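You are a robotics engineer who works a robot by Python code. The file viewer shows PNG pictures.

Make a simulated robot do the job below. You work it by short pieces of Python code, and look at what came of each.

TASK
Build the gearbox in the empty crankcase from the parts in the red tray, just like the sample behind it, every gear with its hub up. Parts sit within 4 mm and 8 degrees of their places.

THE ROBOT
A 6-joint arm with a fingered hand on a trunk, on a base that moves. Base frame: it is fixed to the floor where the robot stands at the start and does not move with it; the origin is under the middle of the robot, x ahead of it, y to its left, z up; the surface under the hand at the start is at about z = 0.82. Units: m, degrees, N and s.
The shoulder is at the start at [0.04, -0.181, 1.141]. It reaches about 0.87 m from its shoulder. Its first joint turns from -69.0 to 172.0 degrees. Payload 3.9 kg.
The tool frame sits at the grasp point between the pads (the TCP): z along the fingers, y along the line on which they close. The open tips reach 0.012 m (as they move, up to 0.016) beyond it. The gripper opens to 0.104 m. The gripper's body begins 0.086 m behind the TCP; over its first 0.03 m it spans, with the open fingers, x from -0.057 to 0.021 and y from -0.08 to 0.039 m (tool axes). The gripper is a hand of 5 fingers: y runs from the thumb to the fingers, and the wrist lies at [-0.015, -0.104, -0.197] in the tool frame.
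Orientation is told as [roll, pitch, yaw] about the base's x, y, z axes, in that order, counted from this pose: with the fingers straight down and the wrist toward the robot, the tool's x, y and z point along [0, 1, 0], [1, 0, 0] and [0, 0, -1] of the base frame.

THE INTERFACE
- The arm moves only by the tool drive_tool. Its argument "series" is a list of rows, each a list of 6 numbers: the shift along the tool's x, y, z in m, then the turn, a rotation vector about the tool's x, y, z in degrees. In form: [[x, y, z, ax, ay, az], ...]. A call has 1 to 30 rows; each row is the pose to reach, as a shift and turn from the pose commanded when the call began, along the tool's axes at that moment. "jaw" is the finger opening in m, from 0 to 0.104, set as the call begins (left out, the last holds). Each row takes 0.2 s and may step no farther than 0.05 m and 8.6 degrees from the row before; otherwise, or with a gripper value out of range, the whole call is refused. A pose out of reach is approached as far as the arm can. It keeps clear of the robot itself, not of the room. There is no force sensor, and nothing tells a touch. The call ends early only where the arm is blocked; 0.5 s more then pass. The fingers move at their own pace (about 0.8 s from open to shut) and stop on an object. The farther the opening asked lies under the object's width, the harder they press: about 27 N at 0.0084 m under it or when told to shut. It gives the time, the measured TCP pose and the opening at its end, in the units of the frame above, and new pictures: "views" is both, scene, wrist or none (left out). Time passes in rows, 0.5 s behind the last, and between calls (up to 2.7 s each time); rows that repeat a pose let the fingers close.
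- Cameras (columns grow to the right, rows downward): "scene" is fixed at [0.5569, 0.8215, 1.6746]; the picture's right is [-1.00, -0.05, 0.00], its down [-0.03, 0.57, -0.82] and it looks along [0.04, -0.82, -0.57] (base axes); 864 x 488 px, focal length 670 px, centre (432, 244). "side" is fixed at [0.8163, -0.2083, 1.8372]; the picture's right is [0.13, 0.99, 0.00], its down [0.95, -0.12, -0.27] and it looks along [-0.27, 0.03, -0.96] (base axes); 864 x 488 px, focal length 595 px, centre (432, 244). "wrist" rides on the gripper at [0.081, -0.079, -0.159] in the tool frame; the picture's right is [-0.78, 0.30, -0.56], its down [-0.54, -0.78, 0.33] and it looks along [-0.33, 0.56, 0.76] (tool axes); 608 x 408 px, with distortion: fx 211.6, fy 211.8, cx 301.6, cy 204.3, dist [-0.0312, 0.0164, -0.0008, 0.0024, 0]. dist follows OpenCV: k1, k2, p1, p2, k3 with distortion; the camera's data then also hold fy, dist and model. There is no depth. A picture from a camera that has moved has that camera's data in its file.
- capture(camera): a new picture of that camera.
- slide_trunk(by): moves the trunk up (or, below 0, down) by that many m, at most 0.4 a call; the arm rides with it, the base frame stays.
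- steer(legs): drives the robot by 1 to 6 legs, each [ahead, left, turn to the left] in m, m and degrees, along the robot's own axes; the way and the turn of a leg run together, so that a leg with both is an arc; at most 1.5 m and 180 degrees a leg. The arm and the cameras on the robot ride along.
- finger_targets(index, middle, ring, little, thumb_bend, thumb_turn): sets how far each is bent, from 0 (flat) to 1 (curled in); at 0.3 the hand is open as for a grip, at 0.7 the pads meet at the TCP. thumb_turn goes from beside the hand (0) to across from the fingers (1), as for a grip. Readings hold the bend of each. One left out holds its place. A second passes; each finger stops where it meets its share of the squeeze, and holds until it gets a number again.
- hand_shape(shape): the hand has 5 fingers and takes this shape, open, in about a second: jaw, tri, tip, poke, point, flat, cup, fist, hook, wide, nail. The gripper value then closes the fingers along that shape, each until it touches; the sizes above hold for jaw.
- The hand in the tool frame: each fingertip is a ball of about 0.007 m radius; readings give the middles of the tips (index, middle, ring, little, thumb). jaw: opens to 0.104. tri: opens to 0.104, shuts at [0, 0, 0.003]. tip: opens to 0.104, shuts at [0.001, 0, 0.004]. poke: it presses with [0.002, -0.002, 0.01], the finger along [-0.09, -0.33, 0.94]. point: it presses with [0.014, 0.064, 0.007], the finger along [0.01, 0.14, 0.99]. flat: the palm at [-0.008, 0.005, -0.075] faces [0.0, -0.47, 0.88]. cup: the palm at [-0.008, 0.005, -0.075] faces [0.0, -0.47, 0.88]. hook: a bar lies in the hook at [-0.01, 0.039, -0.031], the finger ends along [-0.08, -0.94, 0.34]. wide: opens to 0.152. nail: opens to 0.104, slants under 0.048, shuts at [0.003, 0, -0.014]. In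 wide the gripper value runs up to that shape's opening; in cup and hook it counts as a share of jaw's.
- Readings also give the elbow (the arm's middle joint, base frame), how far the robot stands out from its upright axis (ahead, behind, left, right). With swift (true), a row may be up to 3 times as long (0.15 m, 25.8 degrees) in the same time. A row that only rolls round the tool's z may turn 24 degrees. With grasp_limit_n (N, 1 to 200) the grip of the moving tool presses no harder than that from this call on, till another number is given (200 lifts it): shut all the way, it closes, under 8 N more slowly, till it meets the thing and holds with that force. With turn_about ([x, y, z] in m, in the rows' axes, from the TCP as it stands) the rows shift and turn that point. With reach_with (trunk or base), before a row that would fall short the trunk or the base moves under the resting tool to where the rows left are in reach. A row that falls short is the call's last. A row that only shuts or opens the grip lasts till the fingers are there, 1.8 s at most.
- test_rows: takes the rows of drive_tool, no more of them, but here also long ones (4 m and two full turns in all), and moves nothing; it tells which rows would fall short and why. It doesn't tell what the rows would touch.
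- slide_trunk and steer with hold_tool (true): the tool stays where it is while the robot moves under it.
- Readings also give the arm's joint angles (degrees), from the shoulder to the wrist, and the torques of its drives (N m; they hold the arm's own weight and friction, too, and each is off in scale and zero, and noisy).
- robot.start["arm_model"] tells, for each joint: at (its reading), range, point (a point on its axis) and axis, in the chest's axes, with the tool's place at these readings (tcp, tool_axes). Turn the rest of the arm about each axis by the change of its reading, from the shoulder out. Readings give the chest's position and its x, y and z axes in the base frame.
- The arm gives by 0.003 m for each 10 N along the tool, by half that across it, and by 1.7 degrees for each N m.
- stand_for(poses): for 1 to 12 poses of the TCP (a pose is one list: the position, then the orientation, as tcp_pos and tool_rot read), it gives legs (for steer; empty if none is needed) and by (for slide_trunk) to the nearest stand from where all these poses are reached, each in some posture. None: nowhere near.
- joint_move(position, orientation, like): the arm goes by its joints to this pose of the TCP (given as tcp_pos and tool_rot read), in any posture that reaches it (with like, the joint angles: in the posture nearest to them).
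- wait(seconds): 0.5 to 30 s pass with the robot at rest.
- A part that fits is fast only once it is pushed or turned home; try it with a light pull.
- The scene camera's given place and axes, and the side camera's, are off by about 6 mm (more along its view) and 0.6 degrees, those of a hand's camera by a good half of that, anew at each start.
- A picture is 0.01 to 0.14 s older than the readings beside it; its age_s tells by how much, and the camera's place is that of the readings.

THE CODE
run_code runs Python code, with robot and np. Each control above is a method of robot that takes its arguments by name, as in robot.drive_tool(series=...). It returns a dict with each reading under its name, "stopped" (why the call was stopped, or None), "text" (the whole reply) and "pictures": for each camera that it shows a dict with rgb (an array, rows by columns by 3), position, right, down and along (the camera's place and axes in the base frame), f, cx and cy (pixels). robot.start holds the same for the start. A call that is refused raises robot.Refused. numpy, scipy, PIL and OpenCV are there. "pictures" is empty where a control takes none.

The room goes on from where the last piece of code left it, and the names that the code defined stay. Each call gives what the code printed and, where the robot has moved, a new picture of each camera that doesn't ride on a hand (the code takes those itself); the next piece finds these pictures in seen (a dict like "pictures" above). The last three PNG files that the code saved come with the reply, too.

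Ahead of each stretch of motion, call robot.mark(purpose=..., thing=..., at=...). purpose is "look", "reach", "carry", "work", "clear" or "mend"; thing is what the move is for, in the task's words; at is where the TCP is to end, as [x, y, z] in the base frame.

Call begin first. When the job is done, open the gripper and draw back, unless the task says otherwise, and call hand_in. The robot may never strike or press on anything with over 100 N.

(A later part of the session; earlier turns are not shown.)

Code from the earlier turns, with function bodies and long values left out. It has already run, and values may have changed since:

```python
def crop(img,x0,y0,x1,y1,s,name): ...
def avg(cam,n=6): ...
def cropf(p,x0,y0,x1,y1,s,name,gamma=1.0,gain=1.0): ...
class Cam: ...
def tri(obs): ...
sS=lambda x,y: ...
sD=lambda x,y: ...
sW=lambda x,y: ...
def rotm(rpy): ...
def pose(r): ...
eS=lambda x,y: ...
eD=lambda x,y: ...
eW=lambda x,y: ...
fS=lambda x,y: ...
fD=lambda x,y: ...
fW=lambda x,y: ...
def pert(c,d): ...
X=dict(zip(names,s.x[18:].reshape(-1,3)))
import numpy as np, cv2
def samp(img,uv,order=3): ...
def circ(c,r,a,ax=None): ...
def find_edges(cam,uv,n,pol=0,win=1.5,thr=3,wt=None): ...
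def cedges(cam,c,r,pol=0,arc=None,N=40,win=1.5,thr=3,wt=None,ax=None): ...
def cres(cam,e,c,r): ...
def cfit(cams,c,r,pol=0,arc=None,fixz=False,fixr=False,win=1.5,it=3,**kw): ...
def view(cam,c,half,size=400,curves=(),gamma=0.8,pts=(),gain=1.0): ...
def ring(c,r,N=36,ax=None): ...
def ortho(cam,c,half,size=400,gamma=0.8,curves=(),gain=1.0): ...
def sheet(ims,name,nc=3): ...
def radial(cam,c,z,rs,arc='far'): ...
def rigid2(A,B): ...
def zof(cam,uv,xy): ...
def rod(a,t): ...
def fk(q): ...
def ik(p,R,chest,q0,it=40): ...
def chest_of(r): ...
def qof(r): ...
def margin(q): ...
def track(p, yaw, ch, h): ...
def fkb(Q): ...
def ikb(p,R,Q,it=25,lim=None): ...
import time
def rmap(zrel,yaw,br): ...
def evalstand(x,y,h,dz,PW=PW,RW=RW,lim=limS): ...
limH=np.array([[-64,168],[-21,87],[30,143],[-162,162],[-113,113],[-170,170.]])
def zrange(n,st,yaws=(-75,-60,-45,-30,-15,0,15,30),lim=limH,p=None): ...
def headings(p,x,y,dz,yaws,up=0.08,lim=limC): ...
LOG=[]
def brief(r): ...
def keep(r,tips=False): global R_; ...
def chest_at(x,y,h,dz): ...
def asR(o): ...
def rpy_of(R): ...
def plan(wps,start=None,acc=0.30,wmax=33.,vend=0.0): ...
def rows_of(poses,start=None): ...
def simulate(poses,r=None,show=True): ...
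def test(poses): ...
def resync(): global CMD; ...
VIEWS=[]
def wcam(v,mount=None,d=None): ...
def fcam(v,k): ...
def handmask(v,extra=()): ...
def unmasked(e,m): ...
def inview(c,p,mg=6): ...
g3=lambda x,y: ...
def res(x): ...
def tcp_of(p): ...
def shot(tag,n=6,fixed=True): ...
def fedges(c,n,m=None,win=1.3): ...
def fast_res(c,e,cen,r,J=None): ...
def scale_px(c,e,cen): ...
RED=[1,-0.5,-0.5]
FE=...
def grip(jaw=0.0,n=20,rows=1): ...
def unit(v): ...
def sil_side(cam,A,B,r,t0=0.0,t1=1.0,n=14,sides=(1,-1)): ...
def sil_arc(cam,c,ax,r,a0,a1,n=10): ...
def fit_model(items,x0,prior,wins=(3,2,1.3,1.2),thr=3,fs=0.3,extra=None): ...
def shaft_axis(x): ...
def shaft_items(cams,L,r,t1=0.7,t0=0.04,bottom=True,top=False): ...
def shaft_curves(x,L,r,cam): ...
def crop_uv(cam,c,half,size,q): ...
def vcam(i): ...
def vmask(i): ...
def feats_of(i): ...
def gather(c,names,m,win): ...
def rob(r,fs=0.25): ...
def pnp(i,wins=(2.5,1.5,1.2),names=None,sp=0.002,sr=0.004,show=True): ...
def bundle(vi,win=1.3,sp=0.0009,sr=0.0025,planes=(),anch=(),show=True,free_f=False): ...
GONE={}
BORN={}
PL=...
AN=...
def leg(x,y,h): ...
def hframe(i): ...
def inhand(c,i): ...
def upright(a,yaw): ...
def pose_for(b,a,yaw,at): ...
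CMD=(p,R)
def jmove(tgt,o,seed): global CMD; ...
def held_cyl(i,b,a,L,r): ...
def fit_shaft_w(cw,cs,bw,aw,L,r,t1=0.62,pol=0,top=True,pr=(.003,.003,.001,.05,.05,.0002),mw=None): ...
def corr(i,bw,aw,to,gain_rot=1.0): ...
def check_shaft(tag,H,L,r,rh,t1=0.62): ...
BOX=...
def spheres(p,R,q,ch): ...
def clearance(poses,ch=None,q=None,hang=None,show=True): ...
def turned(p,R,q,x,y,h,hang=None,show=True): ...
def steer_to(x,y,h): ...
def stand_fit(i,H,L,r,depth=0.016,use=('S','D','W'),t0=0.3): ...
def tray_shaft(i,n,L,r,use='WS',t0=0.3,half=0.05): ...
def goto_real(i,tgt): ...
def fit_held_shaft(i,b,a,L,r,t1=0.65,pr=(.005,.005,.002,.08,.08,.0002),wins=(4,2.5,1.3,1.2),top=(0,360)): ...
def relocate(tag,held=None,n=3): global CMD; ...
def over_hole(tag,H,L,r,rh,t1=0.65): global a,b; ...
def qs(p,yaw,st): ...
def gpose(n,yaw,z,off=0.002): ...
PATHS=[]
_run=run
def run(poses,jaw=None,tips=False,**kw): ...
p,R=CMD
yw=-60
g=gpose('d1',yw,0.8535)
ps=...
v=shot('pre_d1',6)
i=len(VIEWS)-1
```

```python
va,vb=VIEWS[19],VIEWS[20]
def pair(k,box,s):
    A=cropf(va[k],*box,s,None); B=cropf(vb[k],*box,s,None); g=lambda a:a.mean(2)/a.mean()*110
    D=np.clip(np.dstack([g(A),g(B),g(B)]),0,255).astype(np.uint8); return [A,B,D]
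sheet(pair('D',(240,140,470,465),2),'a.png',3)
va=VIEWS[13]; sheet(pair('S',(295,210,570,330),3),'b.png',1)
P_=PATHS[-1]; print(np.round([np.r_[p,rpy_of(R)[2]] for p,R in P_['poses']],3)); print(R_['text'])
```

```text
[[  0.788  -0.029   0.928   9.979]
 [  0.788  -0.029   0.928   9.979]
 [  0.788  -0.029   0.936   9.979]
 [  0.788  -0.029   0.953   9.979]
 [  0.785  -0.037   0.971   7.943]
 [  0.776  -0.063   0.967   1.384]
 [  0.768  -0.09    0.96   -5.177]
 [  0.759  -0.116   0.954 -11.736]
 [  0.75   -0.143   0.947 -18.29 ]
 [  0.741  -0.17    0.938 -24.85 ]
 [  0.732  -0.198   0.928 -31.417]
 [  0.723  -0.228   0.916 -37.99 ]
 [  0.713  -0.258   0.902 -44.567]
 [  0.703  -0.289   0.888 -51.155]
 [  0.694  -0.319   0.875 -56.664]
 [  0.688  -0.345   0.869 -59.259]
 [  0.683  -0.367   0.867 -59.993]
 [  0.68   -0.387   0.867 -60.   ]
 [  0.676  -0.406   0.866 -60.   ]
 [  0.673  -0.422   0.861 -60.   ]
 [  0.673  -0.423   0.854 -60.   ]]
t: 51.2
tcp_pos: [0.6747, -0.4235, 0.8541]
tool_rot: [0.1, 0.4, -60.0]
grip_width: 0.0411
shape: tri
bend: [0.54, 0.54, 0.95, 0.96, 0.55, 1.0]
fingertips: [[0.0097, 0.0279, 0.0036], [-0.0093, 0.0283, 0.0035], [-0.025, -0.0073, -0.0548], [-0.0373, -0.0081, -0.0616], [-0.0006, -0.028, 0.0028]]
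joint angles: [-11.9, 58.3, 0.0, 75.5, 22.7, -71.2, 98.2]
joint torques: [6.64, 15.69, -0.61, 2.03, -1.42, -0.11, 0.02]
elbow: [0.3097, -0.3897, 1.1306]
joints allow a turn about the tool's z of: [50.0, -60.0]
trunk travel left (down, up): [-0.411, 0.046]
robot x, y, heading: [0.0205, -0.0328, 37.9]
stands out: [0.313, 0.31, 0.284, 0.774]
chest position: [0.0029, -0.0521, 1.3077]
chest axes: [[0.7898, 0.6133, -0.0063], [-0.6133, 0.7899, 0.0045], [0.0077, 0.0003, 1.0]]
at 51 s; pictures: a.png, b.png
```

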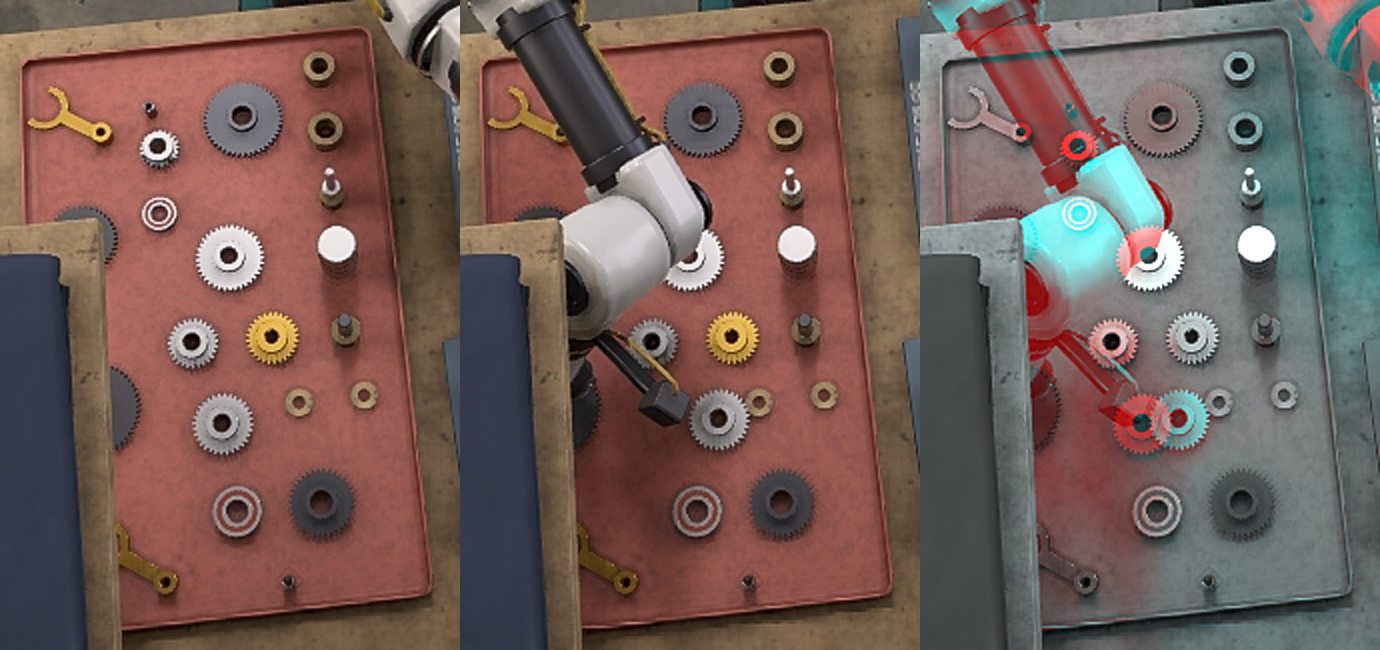

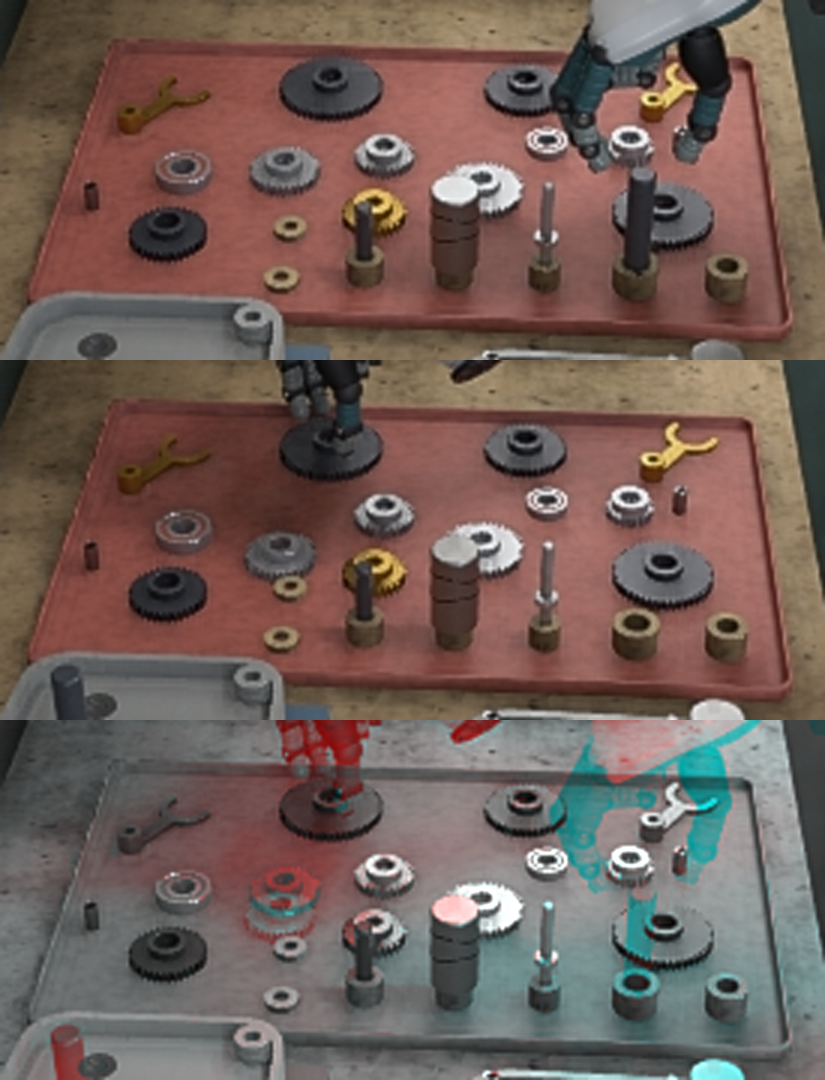

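```python
OCC=[]
def occ_cyl(xy,z0,z1,r,born,gone=1e9): OCC.append((born,gone,np.vstack([ring([xy[0],xy[1],z0],r,14),ring([xy[0],xy[1],z1],r,14)])))
def vmask(i): return handmask(VIEWS[i],list(VIEWS[i].get('held',()))+[P for b_,g_,P in OCC if b_<=i<g_])
occ_cyl(X['h_in'],0.8643,0.941,.009,12); occ_cyl(X['h_out'],0.8643,0.941,.0105,20)
GONE['s3']=20; BORN['s3b']=20
c,r,st=cfit([fcam(VIEWS[20],'D')],[0.700,-0.287,0.8376],.0075,+1,fixz=True,win=2.5,it=4); print(c,r,st); X['s3b']=c; FE['s3b']=[(.0075,+1,None,None)]
PL[3].append('s3b'); FE['bL']=[(.0165,-1,None,RED),(.0125,+1,None,RED)]
pnp(20)
t0=time.time(); vi=[0,2,5,6,7,8,12,13,15,17,20]; bundle(vi,1.5,planes=PL,anch=AN,show=False); bundle(vi,1.2,planes=PL,anch=AN); print(time.time()-t0)
for n in ['h_out','h_in','d1','bL','fk2','s3b']: print(n,X[n],np.round([f[0]*1000 for f in FE[n]],2))
c=vcam(20); print(c.tcp[0])
sheet([view(c,X[n],0.03,400,[ring(X[n],f[0]) for f in FE[n]]+[ring(X[n],.013)],gain=1.5) for n in ('d1','bL','fk2','s2')],'a.png',4)
```

```text
[ 0.6993 -0.2875  0.8376] 0.007621136715095067 [(40, 0.1)]
  pnp 20 mm [2.14 2.41 0.13] deg [ 0.03 -0.   -0.14] sd [0.06 0.06 0.11] {'d1': (28, 0.48), 'd3': (32, 0.11), 's2': (32, 0.62), 'bL': (32, 0.36), 'fk2': (28, 0.2), 's3b': (22, 0.45)}
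shift [-0.1  -0.    0.19] mount [1.95 1.17 7.14 0.02 4.56 1.98] sd [0.69 0.67 1.01 1.15 1.09 1.29]
S 19 med 0.119 bad ['d3', 'bL'] 
D 22 med 0.107 bad ['m_out', 'bL'] 
0 20 med 0.106 bad ['gold', 'bL', 'bL'] (array([ 0.2, -0.1, -0.2]), array([-0.04,  0.05, -0.03]))
2 9 med 0.112 bad ['m_out'] (array([ 1. , -0.5, -0.1]), array([0.08, 0.06, 0.12]))
5 17 med 0.098 bad [] (array([-0.2,  1.1, -0.2]), array([ 0.06, -0.02, -0.  ]))
6 15 med 0.095 bad [] (array([-0. , -0. , -0.4]), array([ 0.01, -0.06,  0.04]))
7 13 med 0.079 bad [] (array([ 0.3, -0.8, -0.5]), array([-0.01, -0.04, -0.04]))
8 6 med 0.07 bad [] (array([ 1.1, -1. ,  0.7]), array([-0.04, -0.06,  0.  ]))
12 12 med 0.11 bad [] (array([-0.2,  0.4,  0.3]), array([-0.04, -0.09, -0.  ]))
13 13 med 0.089 bad ['bL'] (array([-0.6, -0.4,  0. ]), array([-0.01,  0.07,  0.01]))
15 13 med 0.078 bad [] (array([0.6, 1. , 1.1]), array([-0.05, -0.  , -0.03]))
17 11 med 0.133 bad ['bL'] (array([-1.3,  0.7, -0.4]), array([-0.05,  0.02, -0.02]))
20 6 med 0.133 bad [] (array([0.9, 1. , 0.1]), array([ 0.12, -0.1 , -0.06]))
37.83279585838318
h_out [ 0.7907 -0.0258  0.8653] [14.93]
h_in [0.7914 0.0281 0.8653] [13.46]
d1 [ 0.6728 -0.4249  0.8387] [9.22]
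bL [ 0.7701 -0.3128  0.8334] [16.3  11.44]
fk2 [ 0.8174 -0.3739  0.8385] [3.96]
s3b [ 0.6984 -0.2881  0.8387] [7.84]
[ 0.6745 -0.4225  0.8521]
at 51 s; pictures: a.png
```

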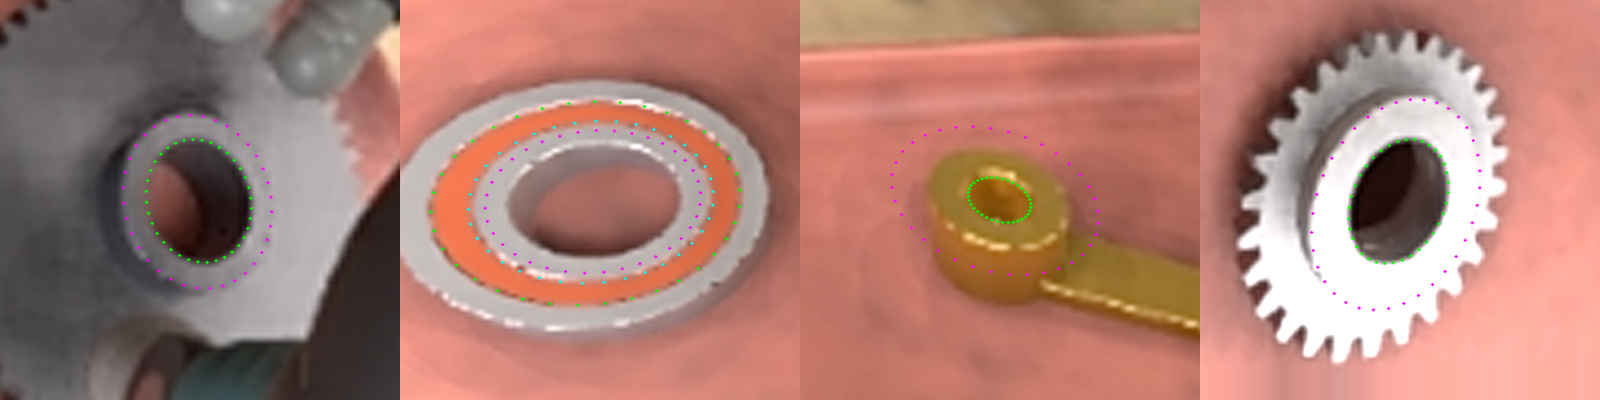

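```python
def hub_h(c,n,R,hs=(.006,.008,.010,.012)):
    return view(c,X[n]-[0,0,.005],0.024,400,[sil_arc(c,X[n]-[0,0,h],[0,0,1.],R,-70,70,15)[0] for h in hs]+[ring(X[n],R)],gain=1.0 if n[0]=='s' else 1.8,gamma=1)
sheet([hub_h(vcam(20),'d1',.013),hub_h(vcam(20),'d3',.013),hub_h(vcam(20),'s2',.013),hub_h(vcam(3),'s1',.013),hub_h(vcam(13),'s1',.013),hub_h(fcam(VIEWS[20],'S'),'d2',.013)],'a.png',3)
for j,n,Rr in ((20,'s2',.0215),(20,'d3',.0315),(20,'d1',.0395),(13,'s1',.0175)):
    c=vcam(j); ims=None
sheet([view(vcam(j),X[n]-[0,0,.008],Rr*1.25,500,[ring(X[n]-[0,0,h],Rr,60) for h in (.008,.010,.016)],gain=1.3,gamma=0.9) for j,n,Rr in ((20,'s2',.0215),(20,'d3',.0315),(3,'s1',.0175))],'b.png',3)
```

```text
at 51 s; pictures: a.png, b.png
```

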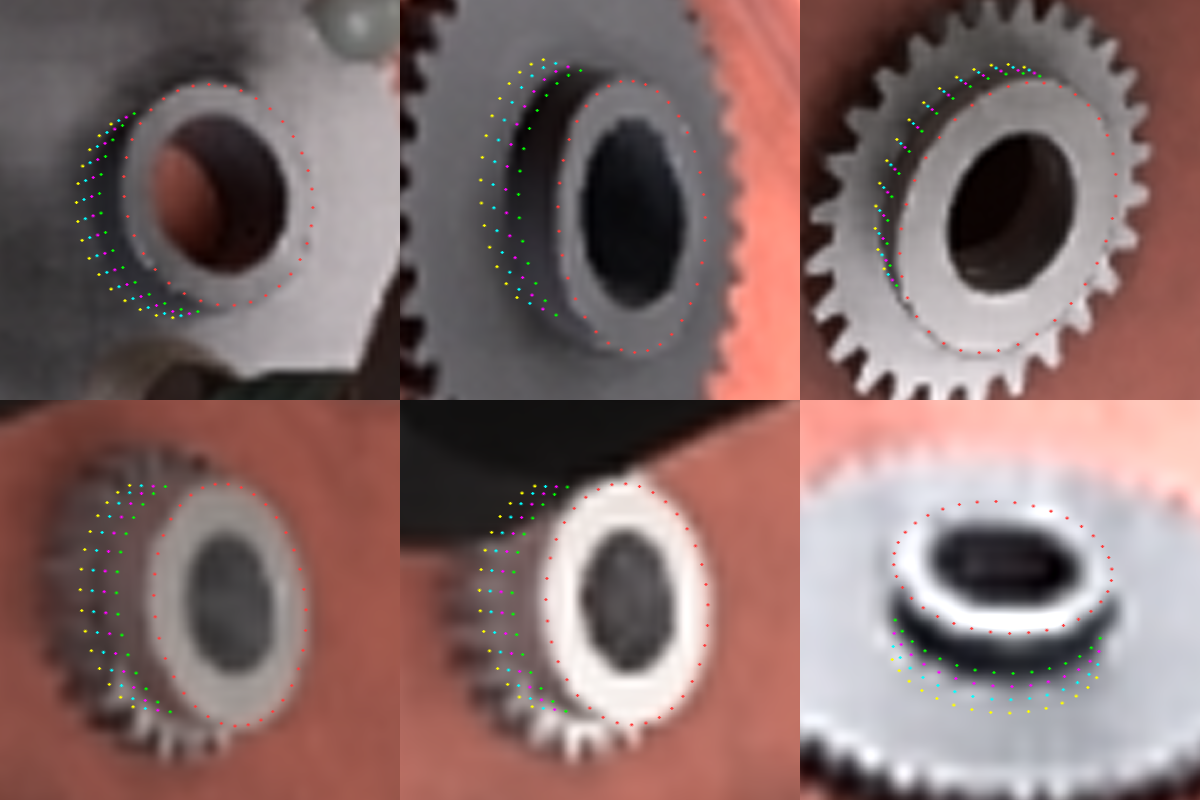

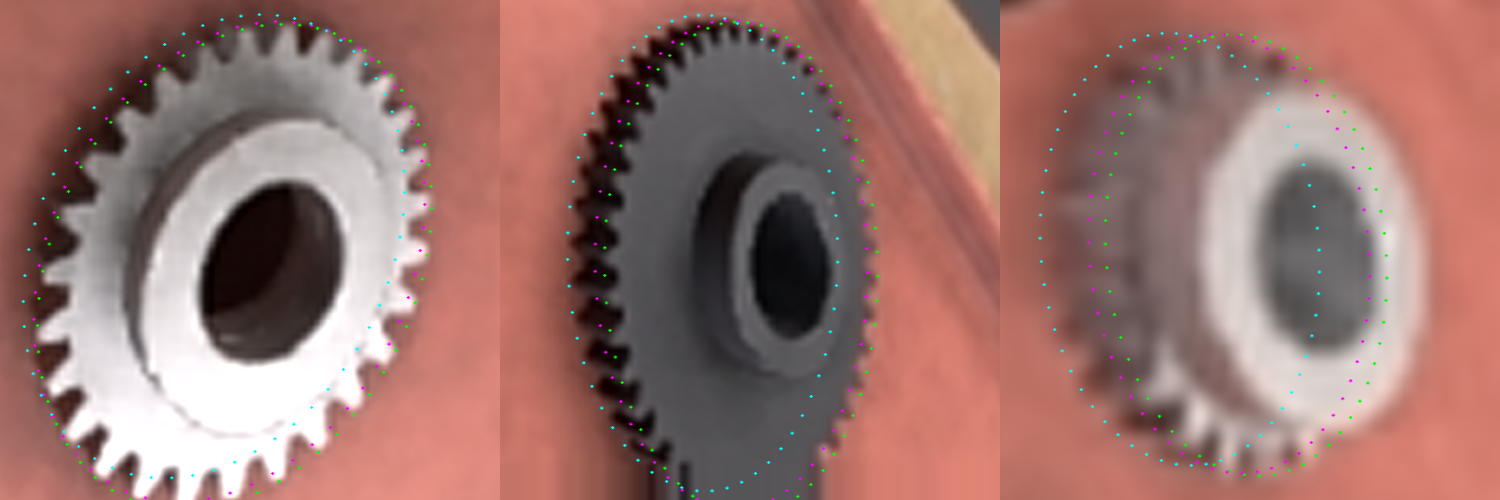

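```python
i=20; g=goto_real(i,gpose('d1',-60,0.8390)); print(g-CMD[0])
Rg=rotm([0,-1.4,-60])
run(plan([([g[0],g[1],CMD[0][2]-0.005],Rg,0.02,0.003),(g,Rg,0.015)]),jaw=0.035,tips=True)
v=shot('at_d1',6); i=len(VIEWS)-1; pnp(i); print('real',vcam(i).tcp[0],'cmd',CMD[0])
tp=v['tips'][[0,1,4]]@vcam(i).tcp[1].T+vcam(i).tcp[0]
sheet([view(c,X['d1'],0.04,500,[ring(X['d1'],.013),tp],gain=1.6) for c in (vcam(i),fcam(v,'S'))],'a.png',2)
```

```text
[-0.0027 -0.0007 -0.0131]
t 52.7 tcp [0.6714, -0.4243, 0.844] [0.4, -1.1, -59.9] w 0.0332 stop None q [-11.3, 56.1, 74.3, 19.1, -70.4, 98.4] base [0.0205, -0.0329, 37.9] chest z 1.3094
bend [0.56, 0.56, 0.95, 0.96, 0.57, 1.0] tips [[0.0081, 0.0248, 0.0036], [-0.008, 0.0252, 0.0042], [-0.025, -0.0073, -0.0548], [-0.035, -0.0081, -0.0625], [-0.0011, -0.0238, 0.003]]
  off cmd mm [ 0.9 -0.6  3.6] deg [ 0.46 -0.2   0.11]
  view 21 at_d1 settled [ 0.6697 -0.4248  0.8438] [  0.26  -1.09 -60.01] off cmd mm [-0.8 -1.1  3.4]
  pnp 21 mm [ 1.87  1.26 -0.51] deg [0.12 0.06 0.02] sd [0.04 0.04 0.09] {'d1': (29, 0.13), 'd3': (32, 0.07), 's2': (32, 0.16), 'bL': (32, 0.21), 'fk2': (31, 0.15), 's3b': (32, 0.1)}
real [ 0.6716 -0.4236  0.8433] cmd [ 0.6705 -0.4237  0.8404]
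at 53 s; pictures: scene, side, a.png
```

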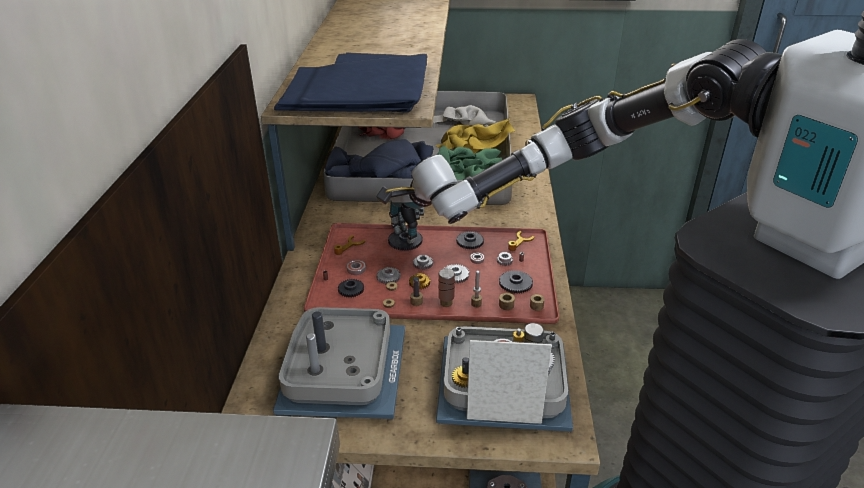

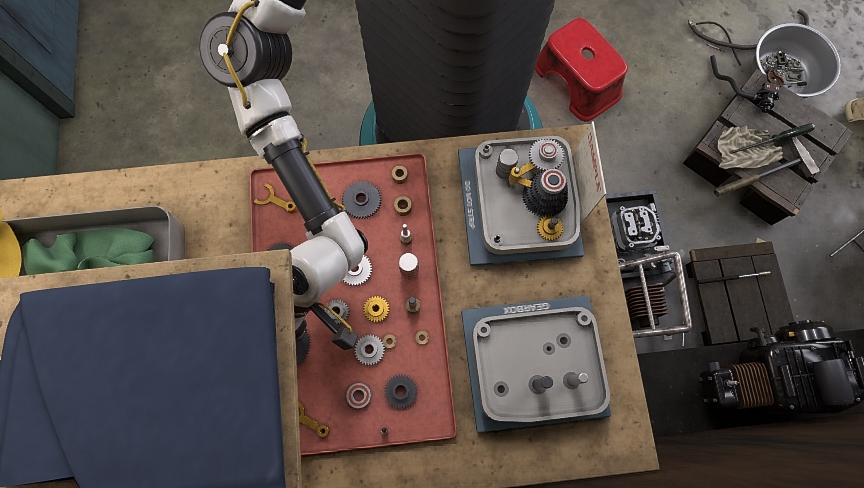

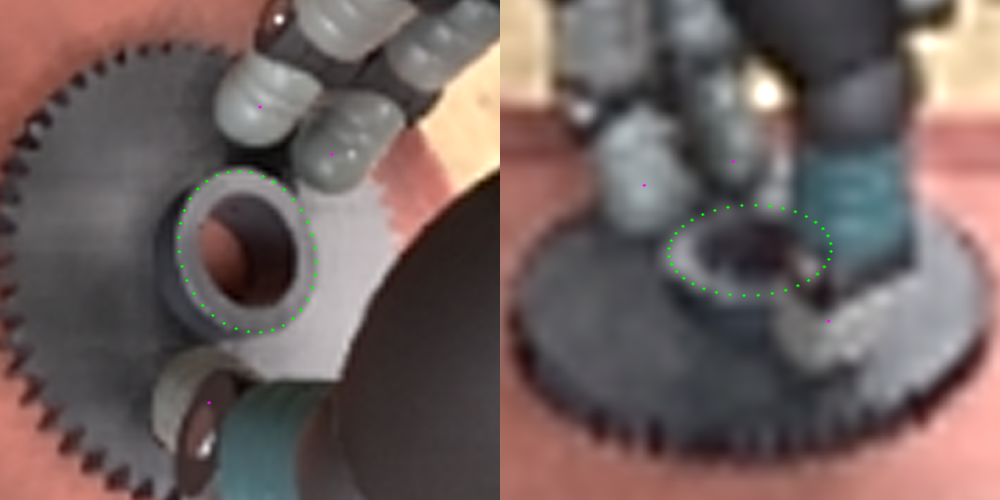

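```python
p=CMD[0]+[0,0,0.0022]
run([(p,CMD[1])]*4,jaw=0.017,tips=True,grasp_limit_n=25)
GONE['d1']=len(VIEWS)
v=shot('grip_d1',6); i=len(VIEWS)-1; pnp(i); print('real',vcam(i).tcp[0],'cmd',CMD[0])
c=vcam(i); cc,r,st=cfit([c],X['d1'],.009,+1,fixz=True,win=2.5,it=4); print(cc,r,st,hframe(i)[1].T@(cc-hframe(i)[0]))
tp=v['tips'][[0,1,4]]@vcam(i).tcp[1].T+vcam(i).tcp[0]
sheet([view(c,X['d1'],0.04,500,[ring(cc,.013),tp],gain=1.6) for c in (vcam(i),fcam(v,'S'))],'a.png',2)
```

```text
t 54.0 tcp [0.6731, -0.4237, 0.8479] [0.5, -1.4, -60.0] w 0.0179 stop None q [-11.3, 56.3, 74.5, 19.0, -70.6, 98.6] base [0.0205, -0.0328, 37.9] chest z 1.3094
bend [0.68, 0.64, 0.99, 1.0, 0.64, 1.0] tips [[0.0083, 0.0119, 0.0022], [-0.0091, 0.0161, 0.0029], [-0.0251, -0.0074, -0.0612], [-0.0364, -0.0081, -0.0678], [0.0, -0.0095, 0.0002]]
  off cmd mm [2.6 0.  5.3] deg [ 0.25 -0.43  0.01]
  view 22 grip_d1 settled [ 0.6739 -0.4231  0.8455] [  0.42  -1.28 -59.93] off cmd mm [3.4 0.7 2.9]
  pnp 22 mm [-1.04  0.11  0.78] deg [ 0.04  0.01 -0.09] sd [0.05 0.04 0.1 ] {'d3': (32, 0.07), 's2': (32, 0.21), 'bL': (32, 0.14), 'fk2': (28, 0.13), 's3b': (32, 0.09)}
real [ 0.6729 -0.423   0.8463] cmd [ 0.6705 -0.4237  0.8426]
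[ 0.672  -0.4249  0.8387] 0.008698015015911704 [(27, 0.29)] [ 0.0011 -0.0018 -0.0076]
at 54 s; pictures: scene, side, a.png
```

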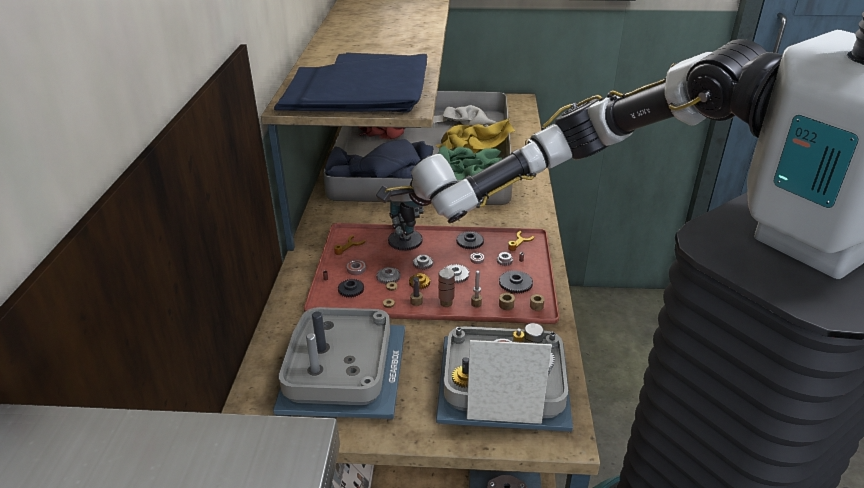

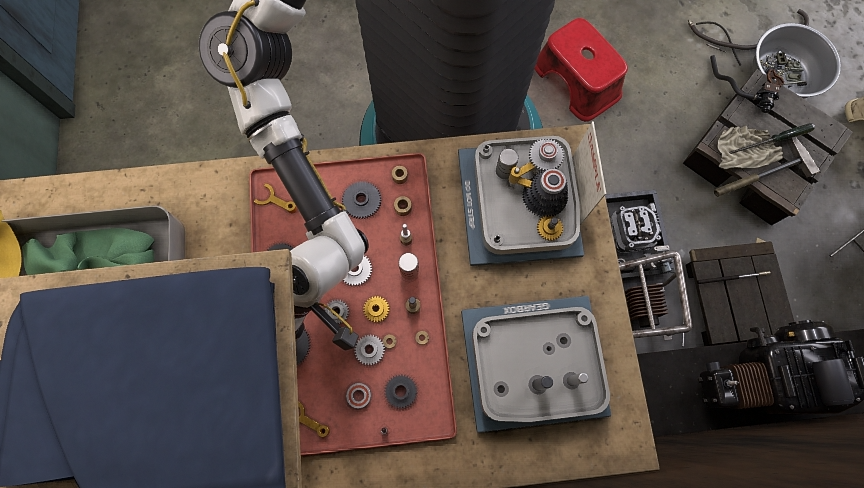

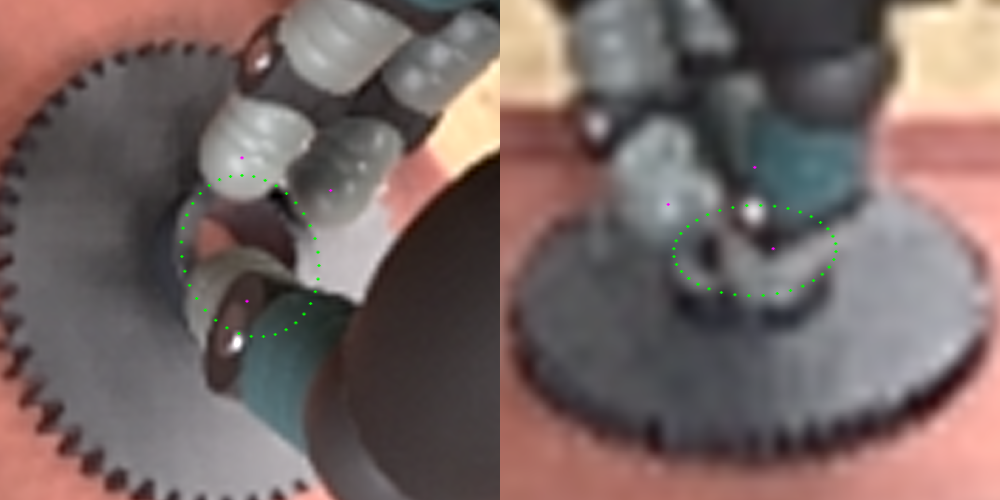

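```python
for L_ in LOG[-14:]: print(L_['t'],L_['tcp_pos'],L_['joint torques'],L_['chest position'],L_['trunk travel left (down, up)'])
v=VIEWS[21]; c=fcam(v,'S'); tp=v['tips'][[0,1,4]]@vcam(21).tcp[1].T+vcam(21).tcp[0]; print(tp)
def ball(c,p,r=.007):
    e1=unit(np.cross(p-c.pos,[0,0,1.])); e2=unit(np.cross(p-c.pos,e1)); a=np.linspace(0,2*np.pi,20,endpoint=False)[:,None]; return p+r*(np.cos(a)*e1+np.sin(a)*e2)
ims=[]
for j in (13,12,15):
    v=VIEWS[j]; c=fcam(v,'S'); tp=v['tips'][[0,1,4]]@vcam(j).tcp[1].T+vcam(j).tcp[0]
    ims.append(view(c,vcam(j).tcp[0]+[0,0,.005],0.045,500,[ball(c,p) for p in tp],gain=1.2))
sheet(ims,'a.png')
```

```text
24.0 [0.7798, 0.0245, 0.9342] [15.46, 8.04, -0.77, 6.11, -0.92, 0.82, -0.02] [0.0036, -0.0502, 1.309] [-0.41, 0.047]
27.5 [0.6292, 0.0216, 1.0217] [13.57, 7.07, -0.69, 5.5, -0.89, 0.62, 0.02] [0.0034, -0.0502, 1.3089] [-0.41, 0.047]
29.1 [0.6124, -0.1863, 1.0224] [13.31, 7.21, -0.63, 5.41, -0.89, 0.82, 0.07] [0.0, -0.0437, 1.3087] [-0.411, 0.046]
32.0 [0.4553, -0.2033, 0.938] [4.98, 6.42, -0.57, 6.12, -1.15, 0.74, 0.08] [-0.0028, -0.0441, 1.3078] [-0.411, 0.046]
33.1 [0.4543, -0.2049, 0.9035] [3.52, 5.49, -0.7, 6.86, -1.28, 0.74, 0.04] [-0.0029, -0.0441, 1.3078] [-0.411, 0.046]
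34.6 [0.4544, -0.2051, 0.9037] [3.94, 4.98, -0.47, 7.14, -1.18, 0.64, 0.05] [-0.0028, -0.0443, 1.3078] [-0.411, 0.046]
38.3 [0.6218, -0.1818, 1.0203] [14.35, 6.76, -0.52, 6.39, -1.02, 0.99, 0.06] [-0.0016, -0.0444, 1.3086] [-0.411, 0.046]
40.0 [0.637, -0.0166, 1.0204] [14.74, 6.31, -0.64, 6.38, -1.04, 0.96, 0.1] [0.002, -0.0506, 1.3084] [-0.411, 0.046]
42.5 [0.7889, -0.0291, 0.9496] [18.61, 7.01, -0.74, 8.26, -1.22, 0.98, 0.1] [0.0049, -0.0494, 1.3098] [-0.411, 0.046]
44.1 [0.7885, -0.028, 0.9386] [18.77, 7.2, -0.7, 8.14, -1.17, 1.04, 0.1] [0.0048, -0.0494, 1.3098] [-0.411, 0.046]
45.1 [0.788, -0.0288, 0.9295] [17.11, 7.42, -0.68, 7.35, -0.98, 0.83, 0.11] [0.0047, -0.0494, 1.3098] [-0.411, 0.046]
51.2 [0.6747, -0.4235, 0.8541] [6.64, 15.69, -0.61, 2.03, -1.42, -0.11, 0.02] [0.0029, -0.0521, 1.3077] [-0.411, 0.046]
52.7 [0.6714, -0.4243, 0.844] [4.06, 13.19, -0.51, 1.45, -0.45, 0.21, -0.03] [0.0003, -0.0517, 1.3094] [-0.411, 0.046]
54.0 [0.6731, -0.4237, 0.8479] [3.41, 12.1, -0.53, 1.31, -0.25, -0.01, -0.06] [0.0, -0.0513, 1.3094] [-0.411, 0.046]
[[ 0.691  -0.441   0.8401]
 [ 0.6773 -0.4494  0.8394]
 [ 0.6587 -0.4035  0.8399]]
at 54 s; pictures: a.png
```

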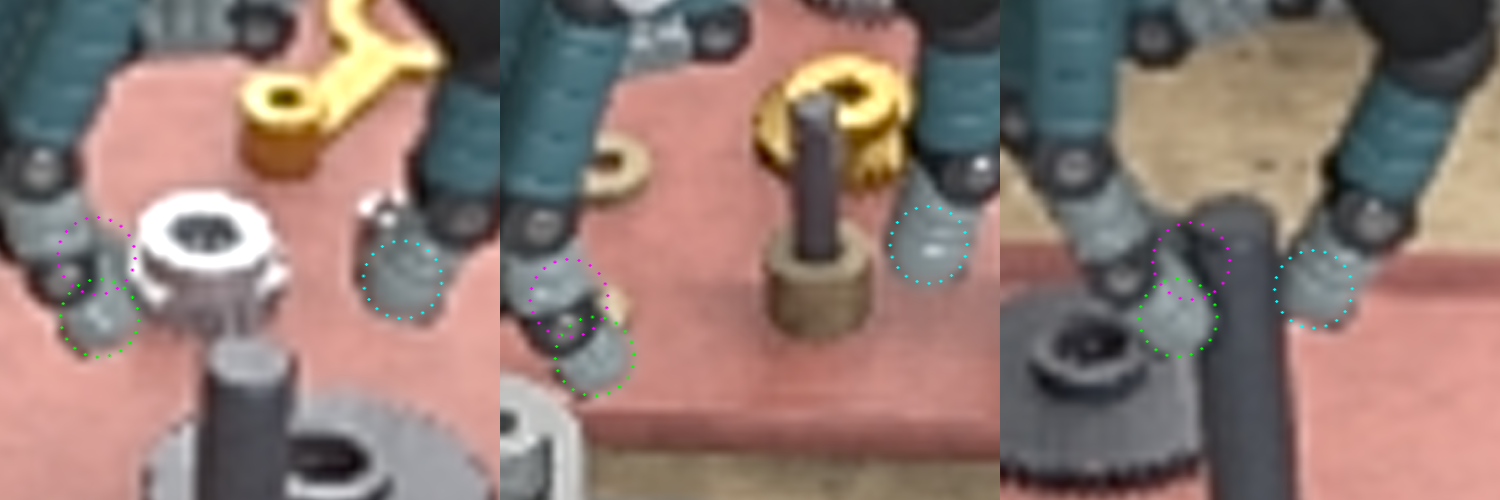

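```python
ims=[]
for j,t in ((0,4),(0,0),(20,4),(20,0)):
    c=vcam(j); p=c.tcp[1]@VIEWS[j]['tips'][t]+c.tcp[0]; ims.append(view(c,p,0.02,380,[ball(c,p)],gain=1.5))
for j,t in ((1,4),(1,0),(8,0),(3,0)):
    c=fcam(VIEWS[j],'S'); cc=vcam(j); p=cc.tcp[1]@VIEWS[j]['tips'][t]+cc.tcp[0]; ims.append(view(c,p,0.022,380,[ball(c,p)],gain=1.3))
sheet(ims,'a.png',4)
cv=[ring(X['d1']-[0,0,.008],.0395,60),[[x,y,0.8227] for x in np.arange(.6,.76,.01) for y in (-.46,-.47,-.48)]]
sheet([ortho(vcam(5),[0.67,-0.42,0.8227],0.09,540,curves=cv),ortho(fcam(VIEWS[0],'S'),[0.67,-0.42,0.8227],0.09,540,curves=cv)],'b.png',2)
```

```text
at 54 s; pictures: a.png, b.png
```

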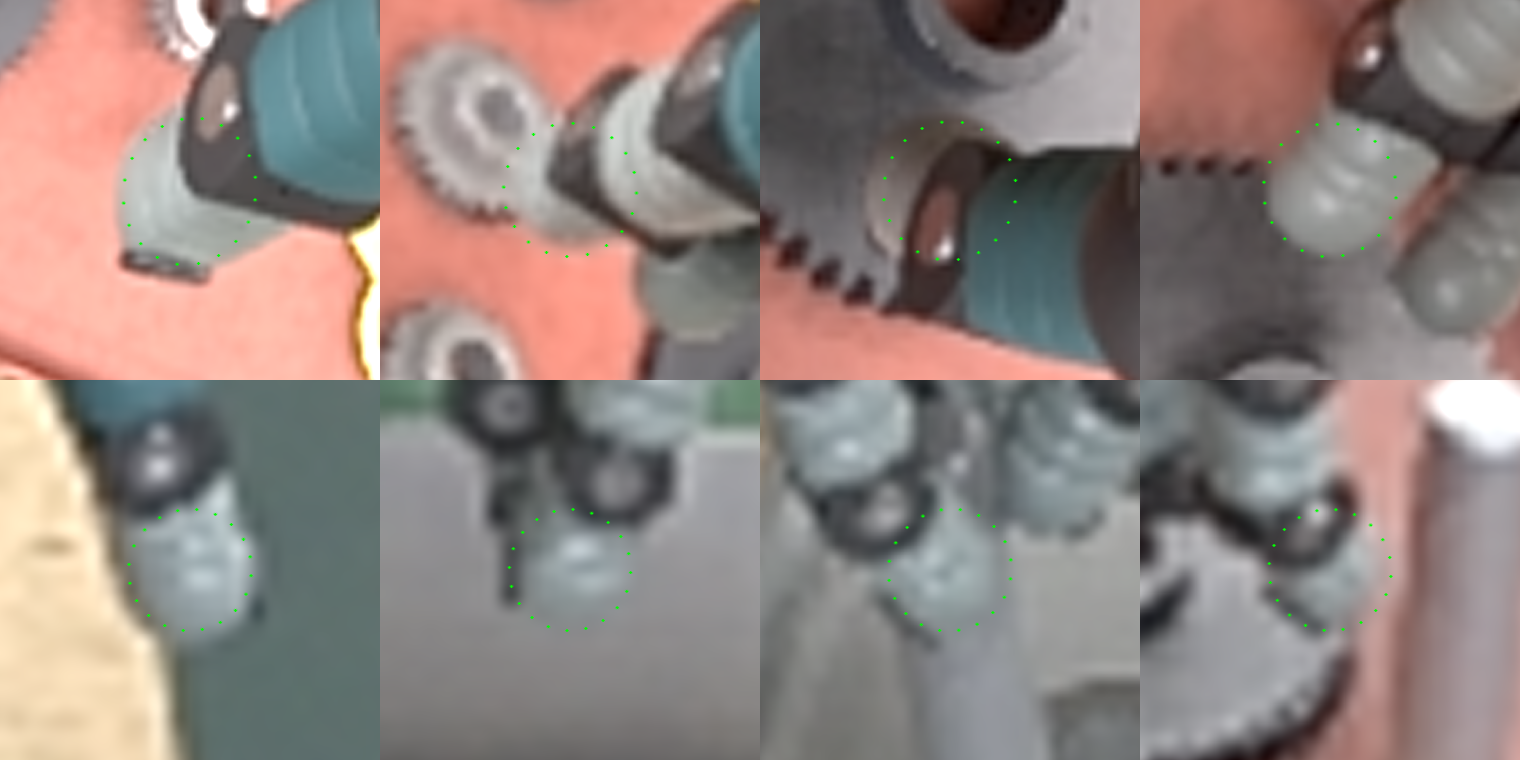

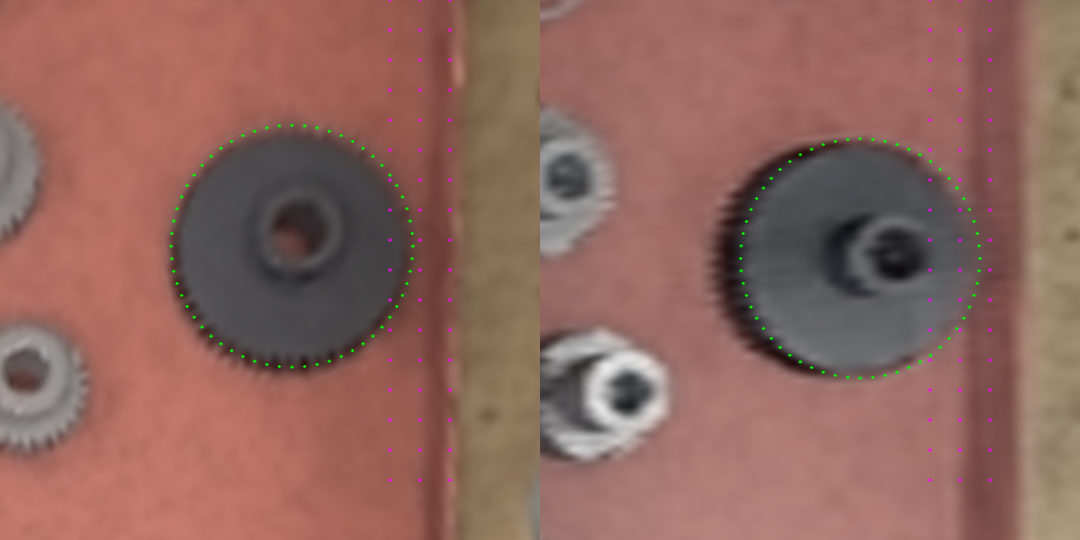

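```python
robot.mark(purpose='mend',thing='largest dark gear',at=[0.6728,-0.4249,0.833])
p=CMD[0]
run(plan([(p+[0,0,0.011],None,0.04)]))
g=gpose('d1',-30,0.8505,0.0005)+(CMD[0]-p)*[1,1,0]+[-0.001,-0.0005,0]
ps=plan([(g+[0,0,0.003],-40,0.05,0.003),(g,-30,0.03)]); clearance(ps); run(ps,jaw=0.088,tips=True)
del GONE['d1']; VIEWS[22]['skip']=['d1']
v=shot('pre_d1b',6); i=len(VIEWS)-1; v['skip']=['d1']; pnp(i); print('real',vcam(i).tcp[0],'cmd',CMD[0],R_['joint torques'])
c=vcam(i); cc,r,st=cfit([c],X['d1'],.009,+1,fixz=True,win=2.5,it=4); print(cc,r,st)
tp=v['tips'][[0,1,4]]@vcam(i).tcp[1].T+vcam(i).tcp[0]; tp[:,2]=0.8227
sheet([view(c,X['d1'],0.075,550,[ring(cc,.013),ring(cc-[0,0,.008],.039,60)]+[ring(t,.007,12) for t in tp],gain=1.6) for c in (vcam(i),fcam(v,'S'))],'a.png',2)
```

```text
t 54.9 tcp [0.6716, -0.4243, 0.853] [0.3, -1.1, -60.1] w 0.0188 stop None q [-13.3, 58.2, 76.6, 21.0, -71.3, 100.0] base [0.0205, -0.0329, 37.9] chest z 1.3092
  off cmd mm [ 1.1 -0.6 -0.6] deg [ 0.41 -0.11 -0.09]
rows 5 err 0.0 qmin [-32.  59.  77.  22. -67.  89.] qmax [-16.  69.  79.  28. -42.  97.] qend [-32.  69.  79.  28. -42.  89.] near {'shelf': (0.034, 0, 10), 'bracket': (0.022, 0, 10)}
t 56.9 tcp [0.6717, -0.427, 0.8506] [0.1, 0.0, -29.9] w 0.0865 stop None q [-36.4, 72.1, 80.5, 28.2, -40.3, 93.3] base [0.0205, -0.0328, 37.9] chest z 1.3092
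bend [0.36, 0.36, 0.95, 0.96, 0.37, 0.98] tips [[0.0089, 0.0508, 0.0041], [-0.0089, 0.051, 0.0044], [-0.0248, -0.0073, -0.055], [-0.0365, -0.0085, -0.0618], [-0.0002, -0.0518, 0.0032]]
  off cmd mm [ 0.3 -1.8  0.1] deg [ 0.09 -0.05  0.1 ]
  view 23 pre_d1b settled [ 0.6729 -0.4268  0.8497] [  0.05   0.1  -30.01] off cmd mm [ 1.5 -1.7 -0.8]
  pnp 23 mm [-1.02  0.8  -0.84] deg [ 0.16 -0.04 -0.05] sd [0.09 0.06 0.36] {'s2': (32, 0.24), 'bL': (32, 0.13), 'fk2': (31, 0.18), 's3b': (32, 0.16)}
real [ 0.6719 -0.426   0.8488] cmd [ 0.6714 -0.4252  0.8505] [4.07, 14.62, -0.49, -0.28, -0.88, 0.13, 0.1]
[ 0.6726 -0.4243  0.8387] 0.009079621054540223 [(40, 0.16)]
at 57 s; pictures: scene, side, a.png
```

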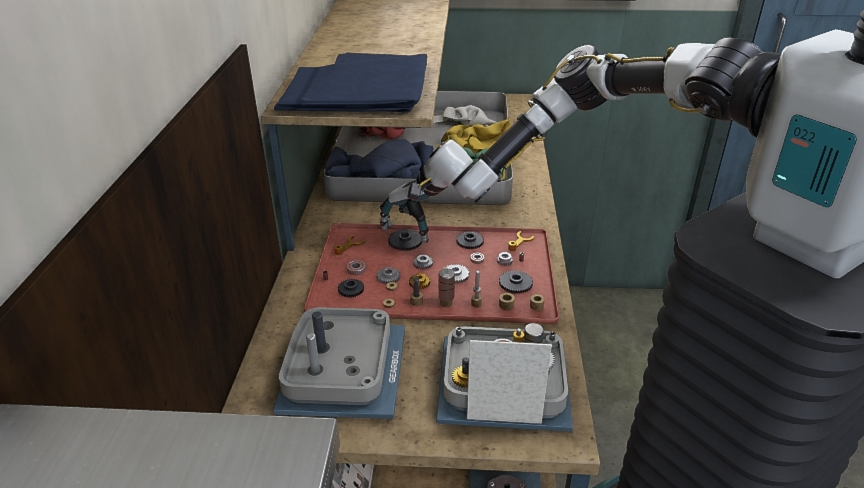

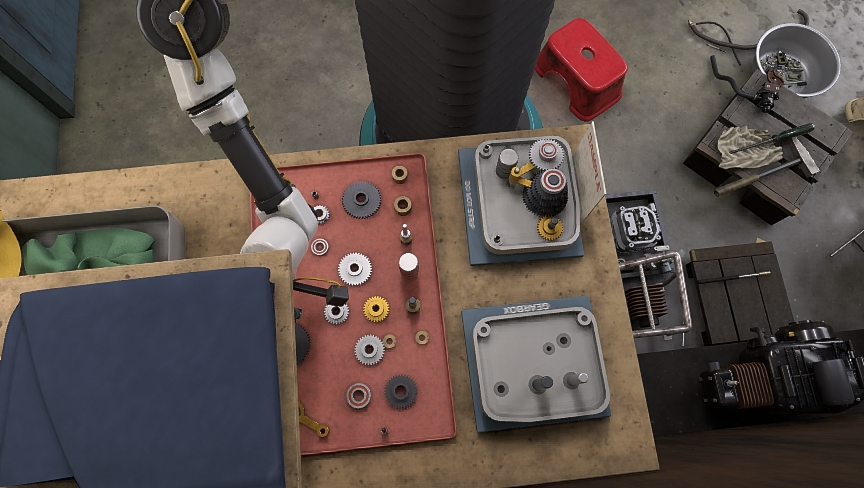

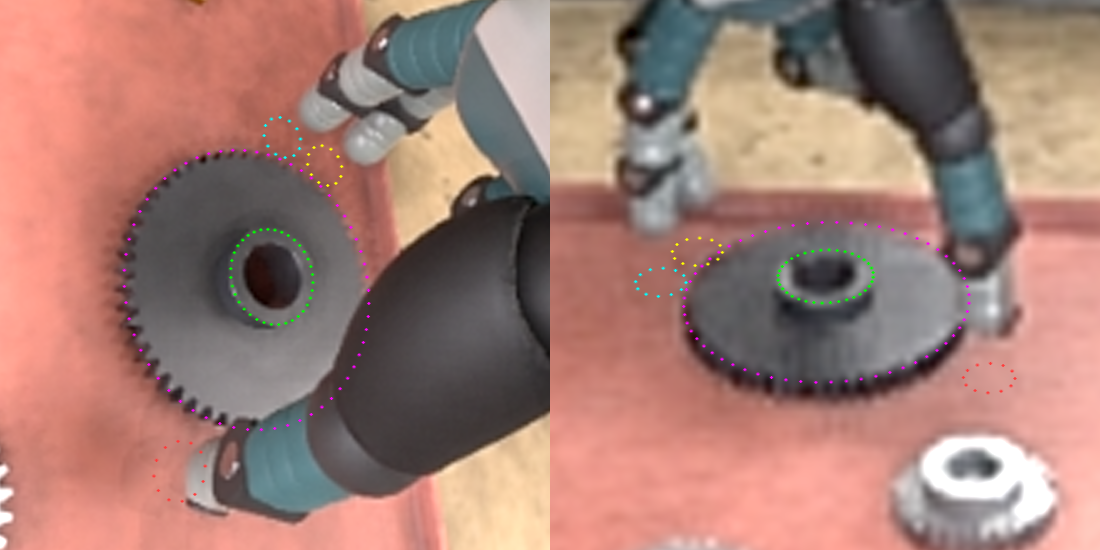

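```python
X['d1']=cc; GONE['d1']=20
g=goto_real(i,gpose('d1',-30,0.8328,0.0003)); print(g-CMD[0])
run(plan([([g[0],g[1],CMD[0][2]-0.005],None,0.025,0.003),(g,None,0.02)]),tips=True); print(R_['joint torques'])
v=shot('at_d1b',3,False); i=len(VIEWS)-1; pnp(i,show=False); print('real',vcam(i).tcp[0],'cmd',CMD[0])
grip(0.066,14); print(R_['joint torques'])
v=shot('grip_d1b',6); i=len(VIEWS)-1; pnp(i); print('real',vcam(i).tcp[0],'cmd',CMD[0])
c=vcam(i); cc,r,st=cfit([c],X['d1'],.009,+1,fixz=True,win=2.5,it=4); print(cc,r,st,hframe(i)[1].T@(cc-hframe(i)[0]))
tp=v['tips'][[0,1,4]]@vcam(i).tcp[1].T+vcam(i).tcp[0]; print(tp)
sheet([view(c,X['d1'],0.065,550,[ring(cc,.013),ring(cc-[0,0,.008],.039,60),tp],gain=1.6) for c in (vcam(i),fcam(v,'S'))],'a.png',2)
```

```text
[ 0.0004  0.0019 -0.016 ]
t 58.2 tcp [0.6735, -0.4238, 0.834] [0.0, -0.1, -30.1] w 0.0864 stop None q [-28.3, 65.1, 77.7, 25.7, -43.2, 85.4] base [0.0205, -0.0329, 37.9] chest z 1.3092
bend [0.36, 0.36, 0.95, 0.96, 0.37, 0.98] tips [[0.0089, 0.0508, 0.0041], [-0.009, 0.051, 0.0027], [-0.0248, -0.0073, -0.055], [-0.0365, -0.0085, -0.0618], [-0.0002, -0.0518, 0.0032]]
  off cmd mm [ 1.7 -0.5 -0.5] deg [-0.05 -0.09 -0.1 ]
[4.62, 13.94, -0.64, 0.34, -0.91, 0.2, 0.01]
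  view 24 at_d1b settled [ 0.6734 -0.4226  0.8339] [ -0.03  -0.01 -30.11] off cmd mm [ 1.6  0.7 -0.5]
real [ 0.6722 -0.4228  0.8337] cmd [ 0.6718 -0.4233  0.8345]
t 59.5 tcp [0.6726, -0.4221, 0.8366] [0.0, -0.3, -29.9] w 0.068 stop None q [-28.3, 65.1, 77.7, 25.6, -43.1, 85.4] base [0.0205, -0.0328, 37.9] chest z 1.3092
bend [0.43, 0.42, 0.98, 0.99, 0.45, 0.99] tips [[0.0085, 0.0406, 0.0044], [-0.0087, 0.0432, 0.003], [-0.0248, -0.0072, -0.0602], [-0.0358, -0.0084, -0.0661], [0.0002, -0.0408, 0.0025]]
[3.94, 13.05, -0.54, 0.32, -0.66, 0.07, 0.06]
  view 25 grip_d1b settled [ 0.6738 -0.4233  0.8353] [  0.04  -0.16 -29.95] off cmd mm [2.  0.  0.9]
  pnp 25 mm [-1.05  0.79 -1.02] deg [ 0.12 -0.02 -0.09] sd [0.07 0.04 0.32] {'s2': (32, 0.26), 'bL': (32, 0.14), 'fk2': (31, 0.15), 's3b': (32, 0.21)}
real [ 0.6728 -0.4225  0.8343] cmd [ 0.6718 -0.4233  0.8345]
[ 0.6728 -0.4246  0.8387] 0.009048212580702817 [(39, 0.13)] [ 0.0011 -0.0018  0.0044]
[[ 0.7122 -0.4354  0.83  ]
 [ 0.7058 -0.4516  0.8314]
 [ 0.6376 -0.4019  0.8317]]
at 59 s; pictures: scene, side, a.png
```

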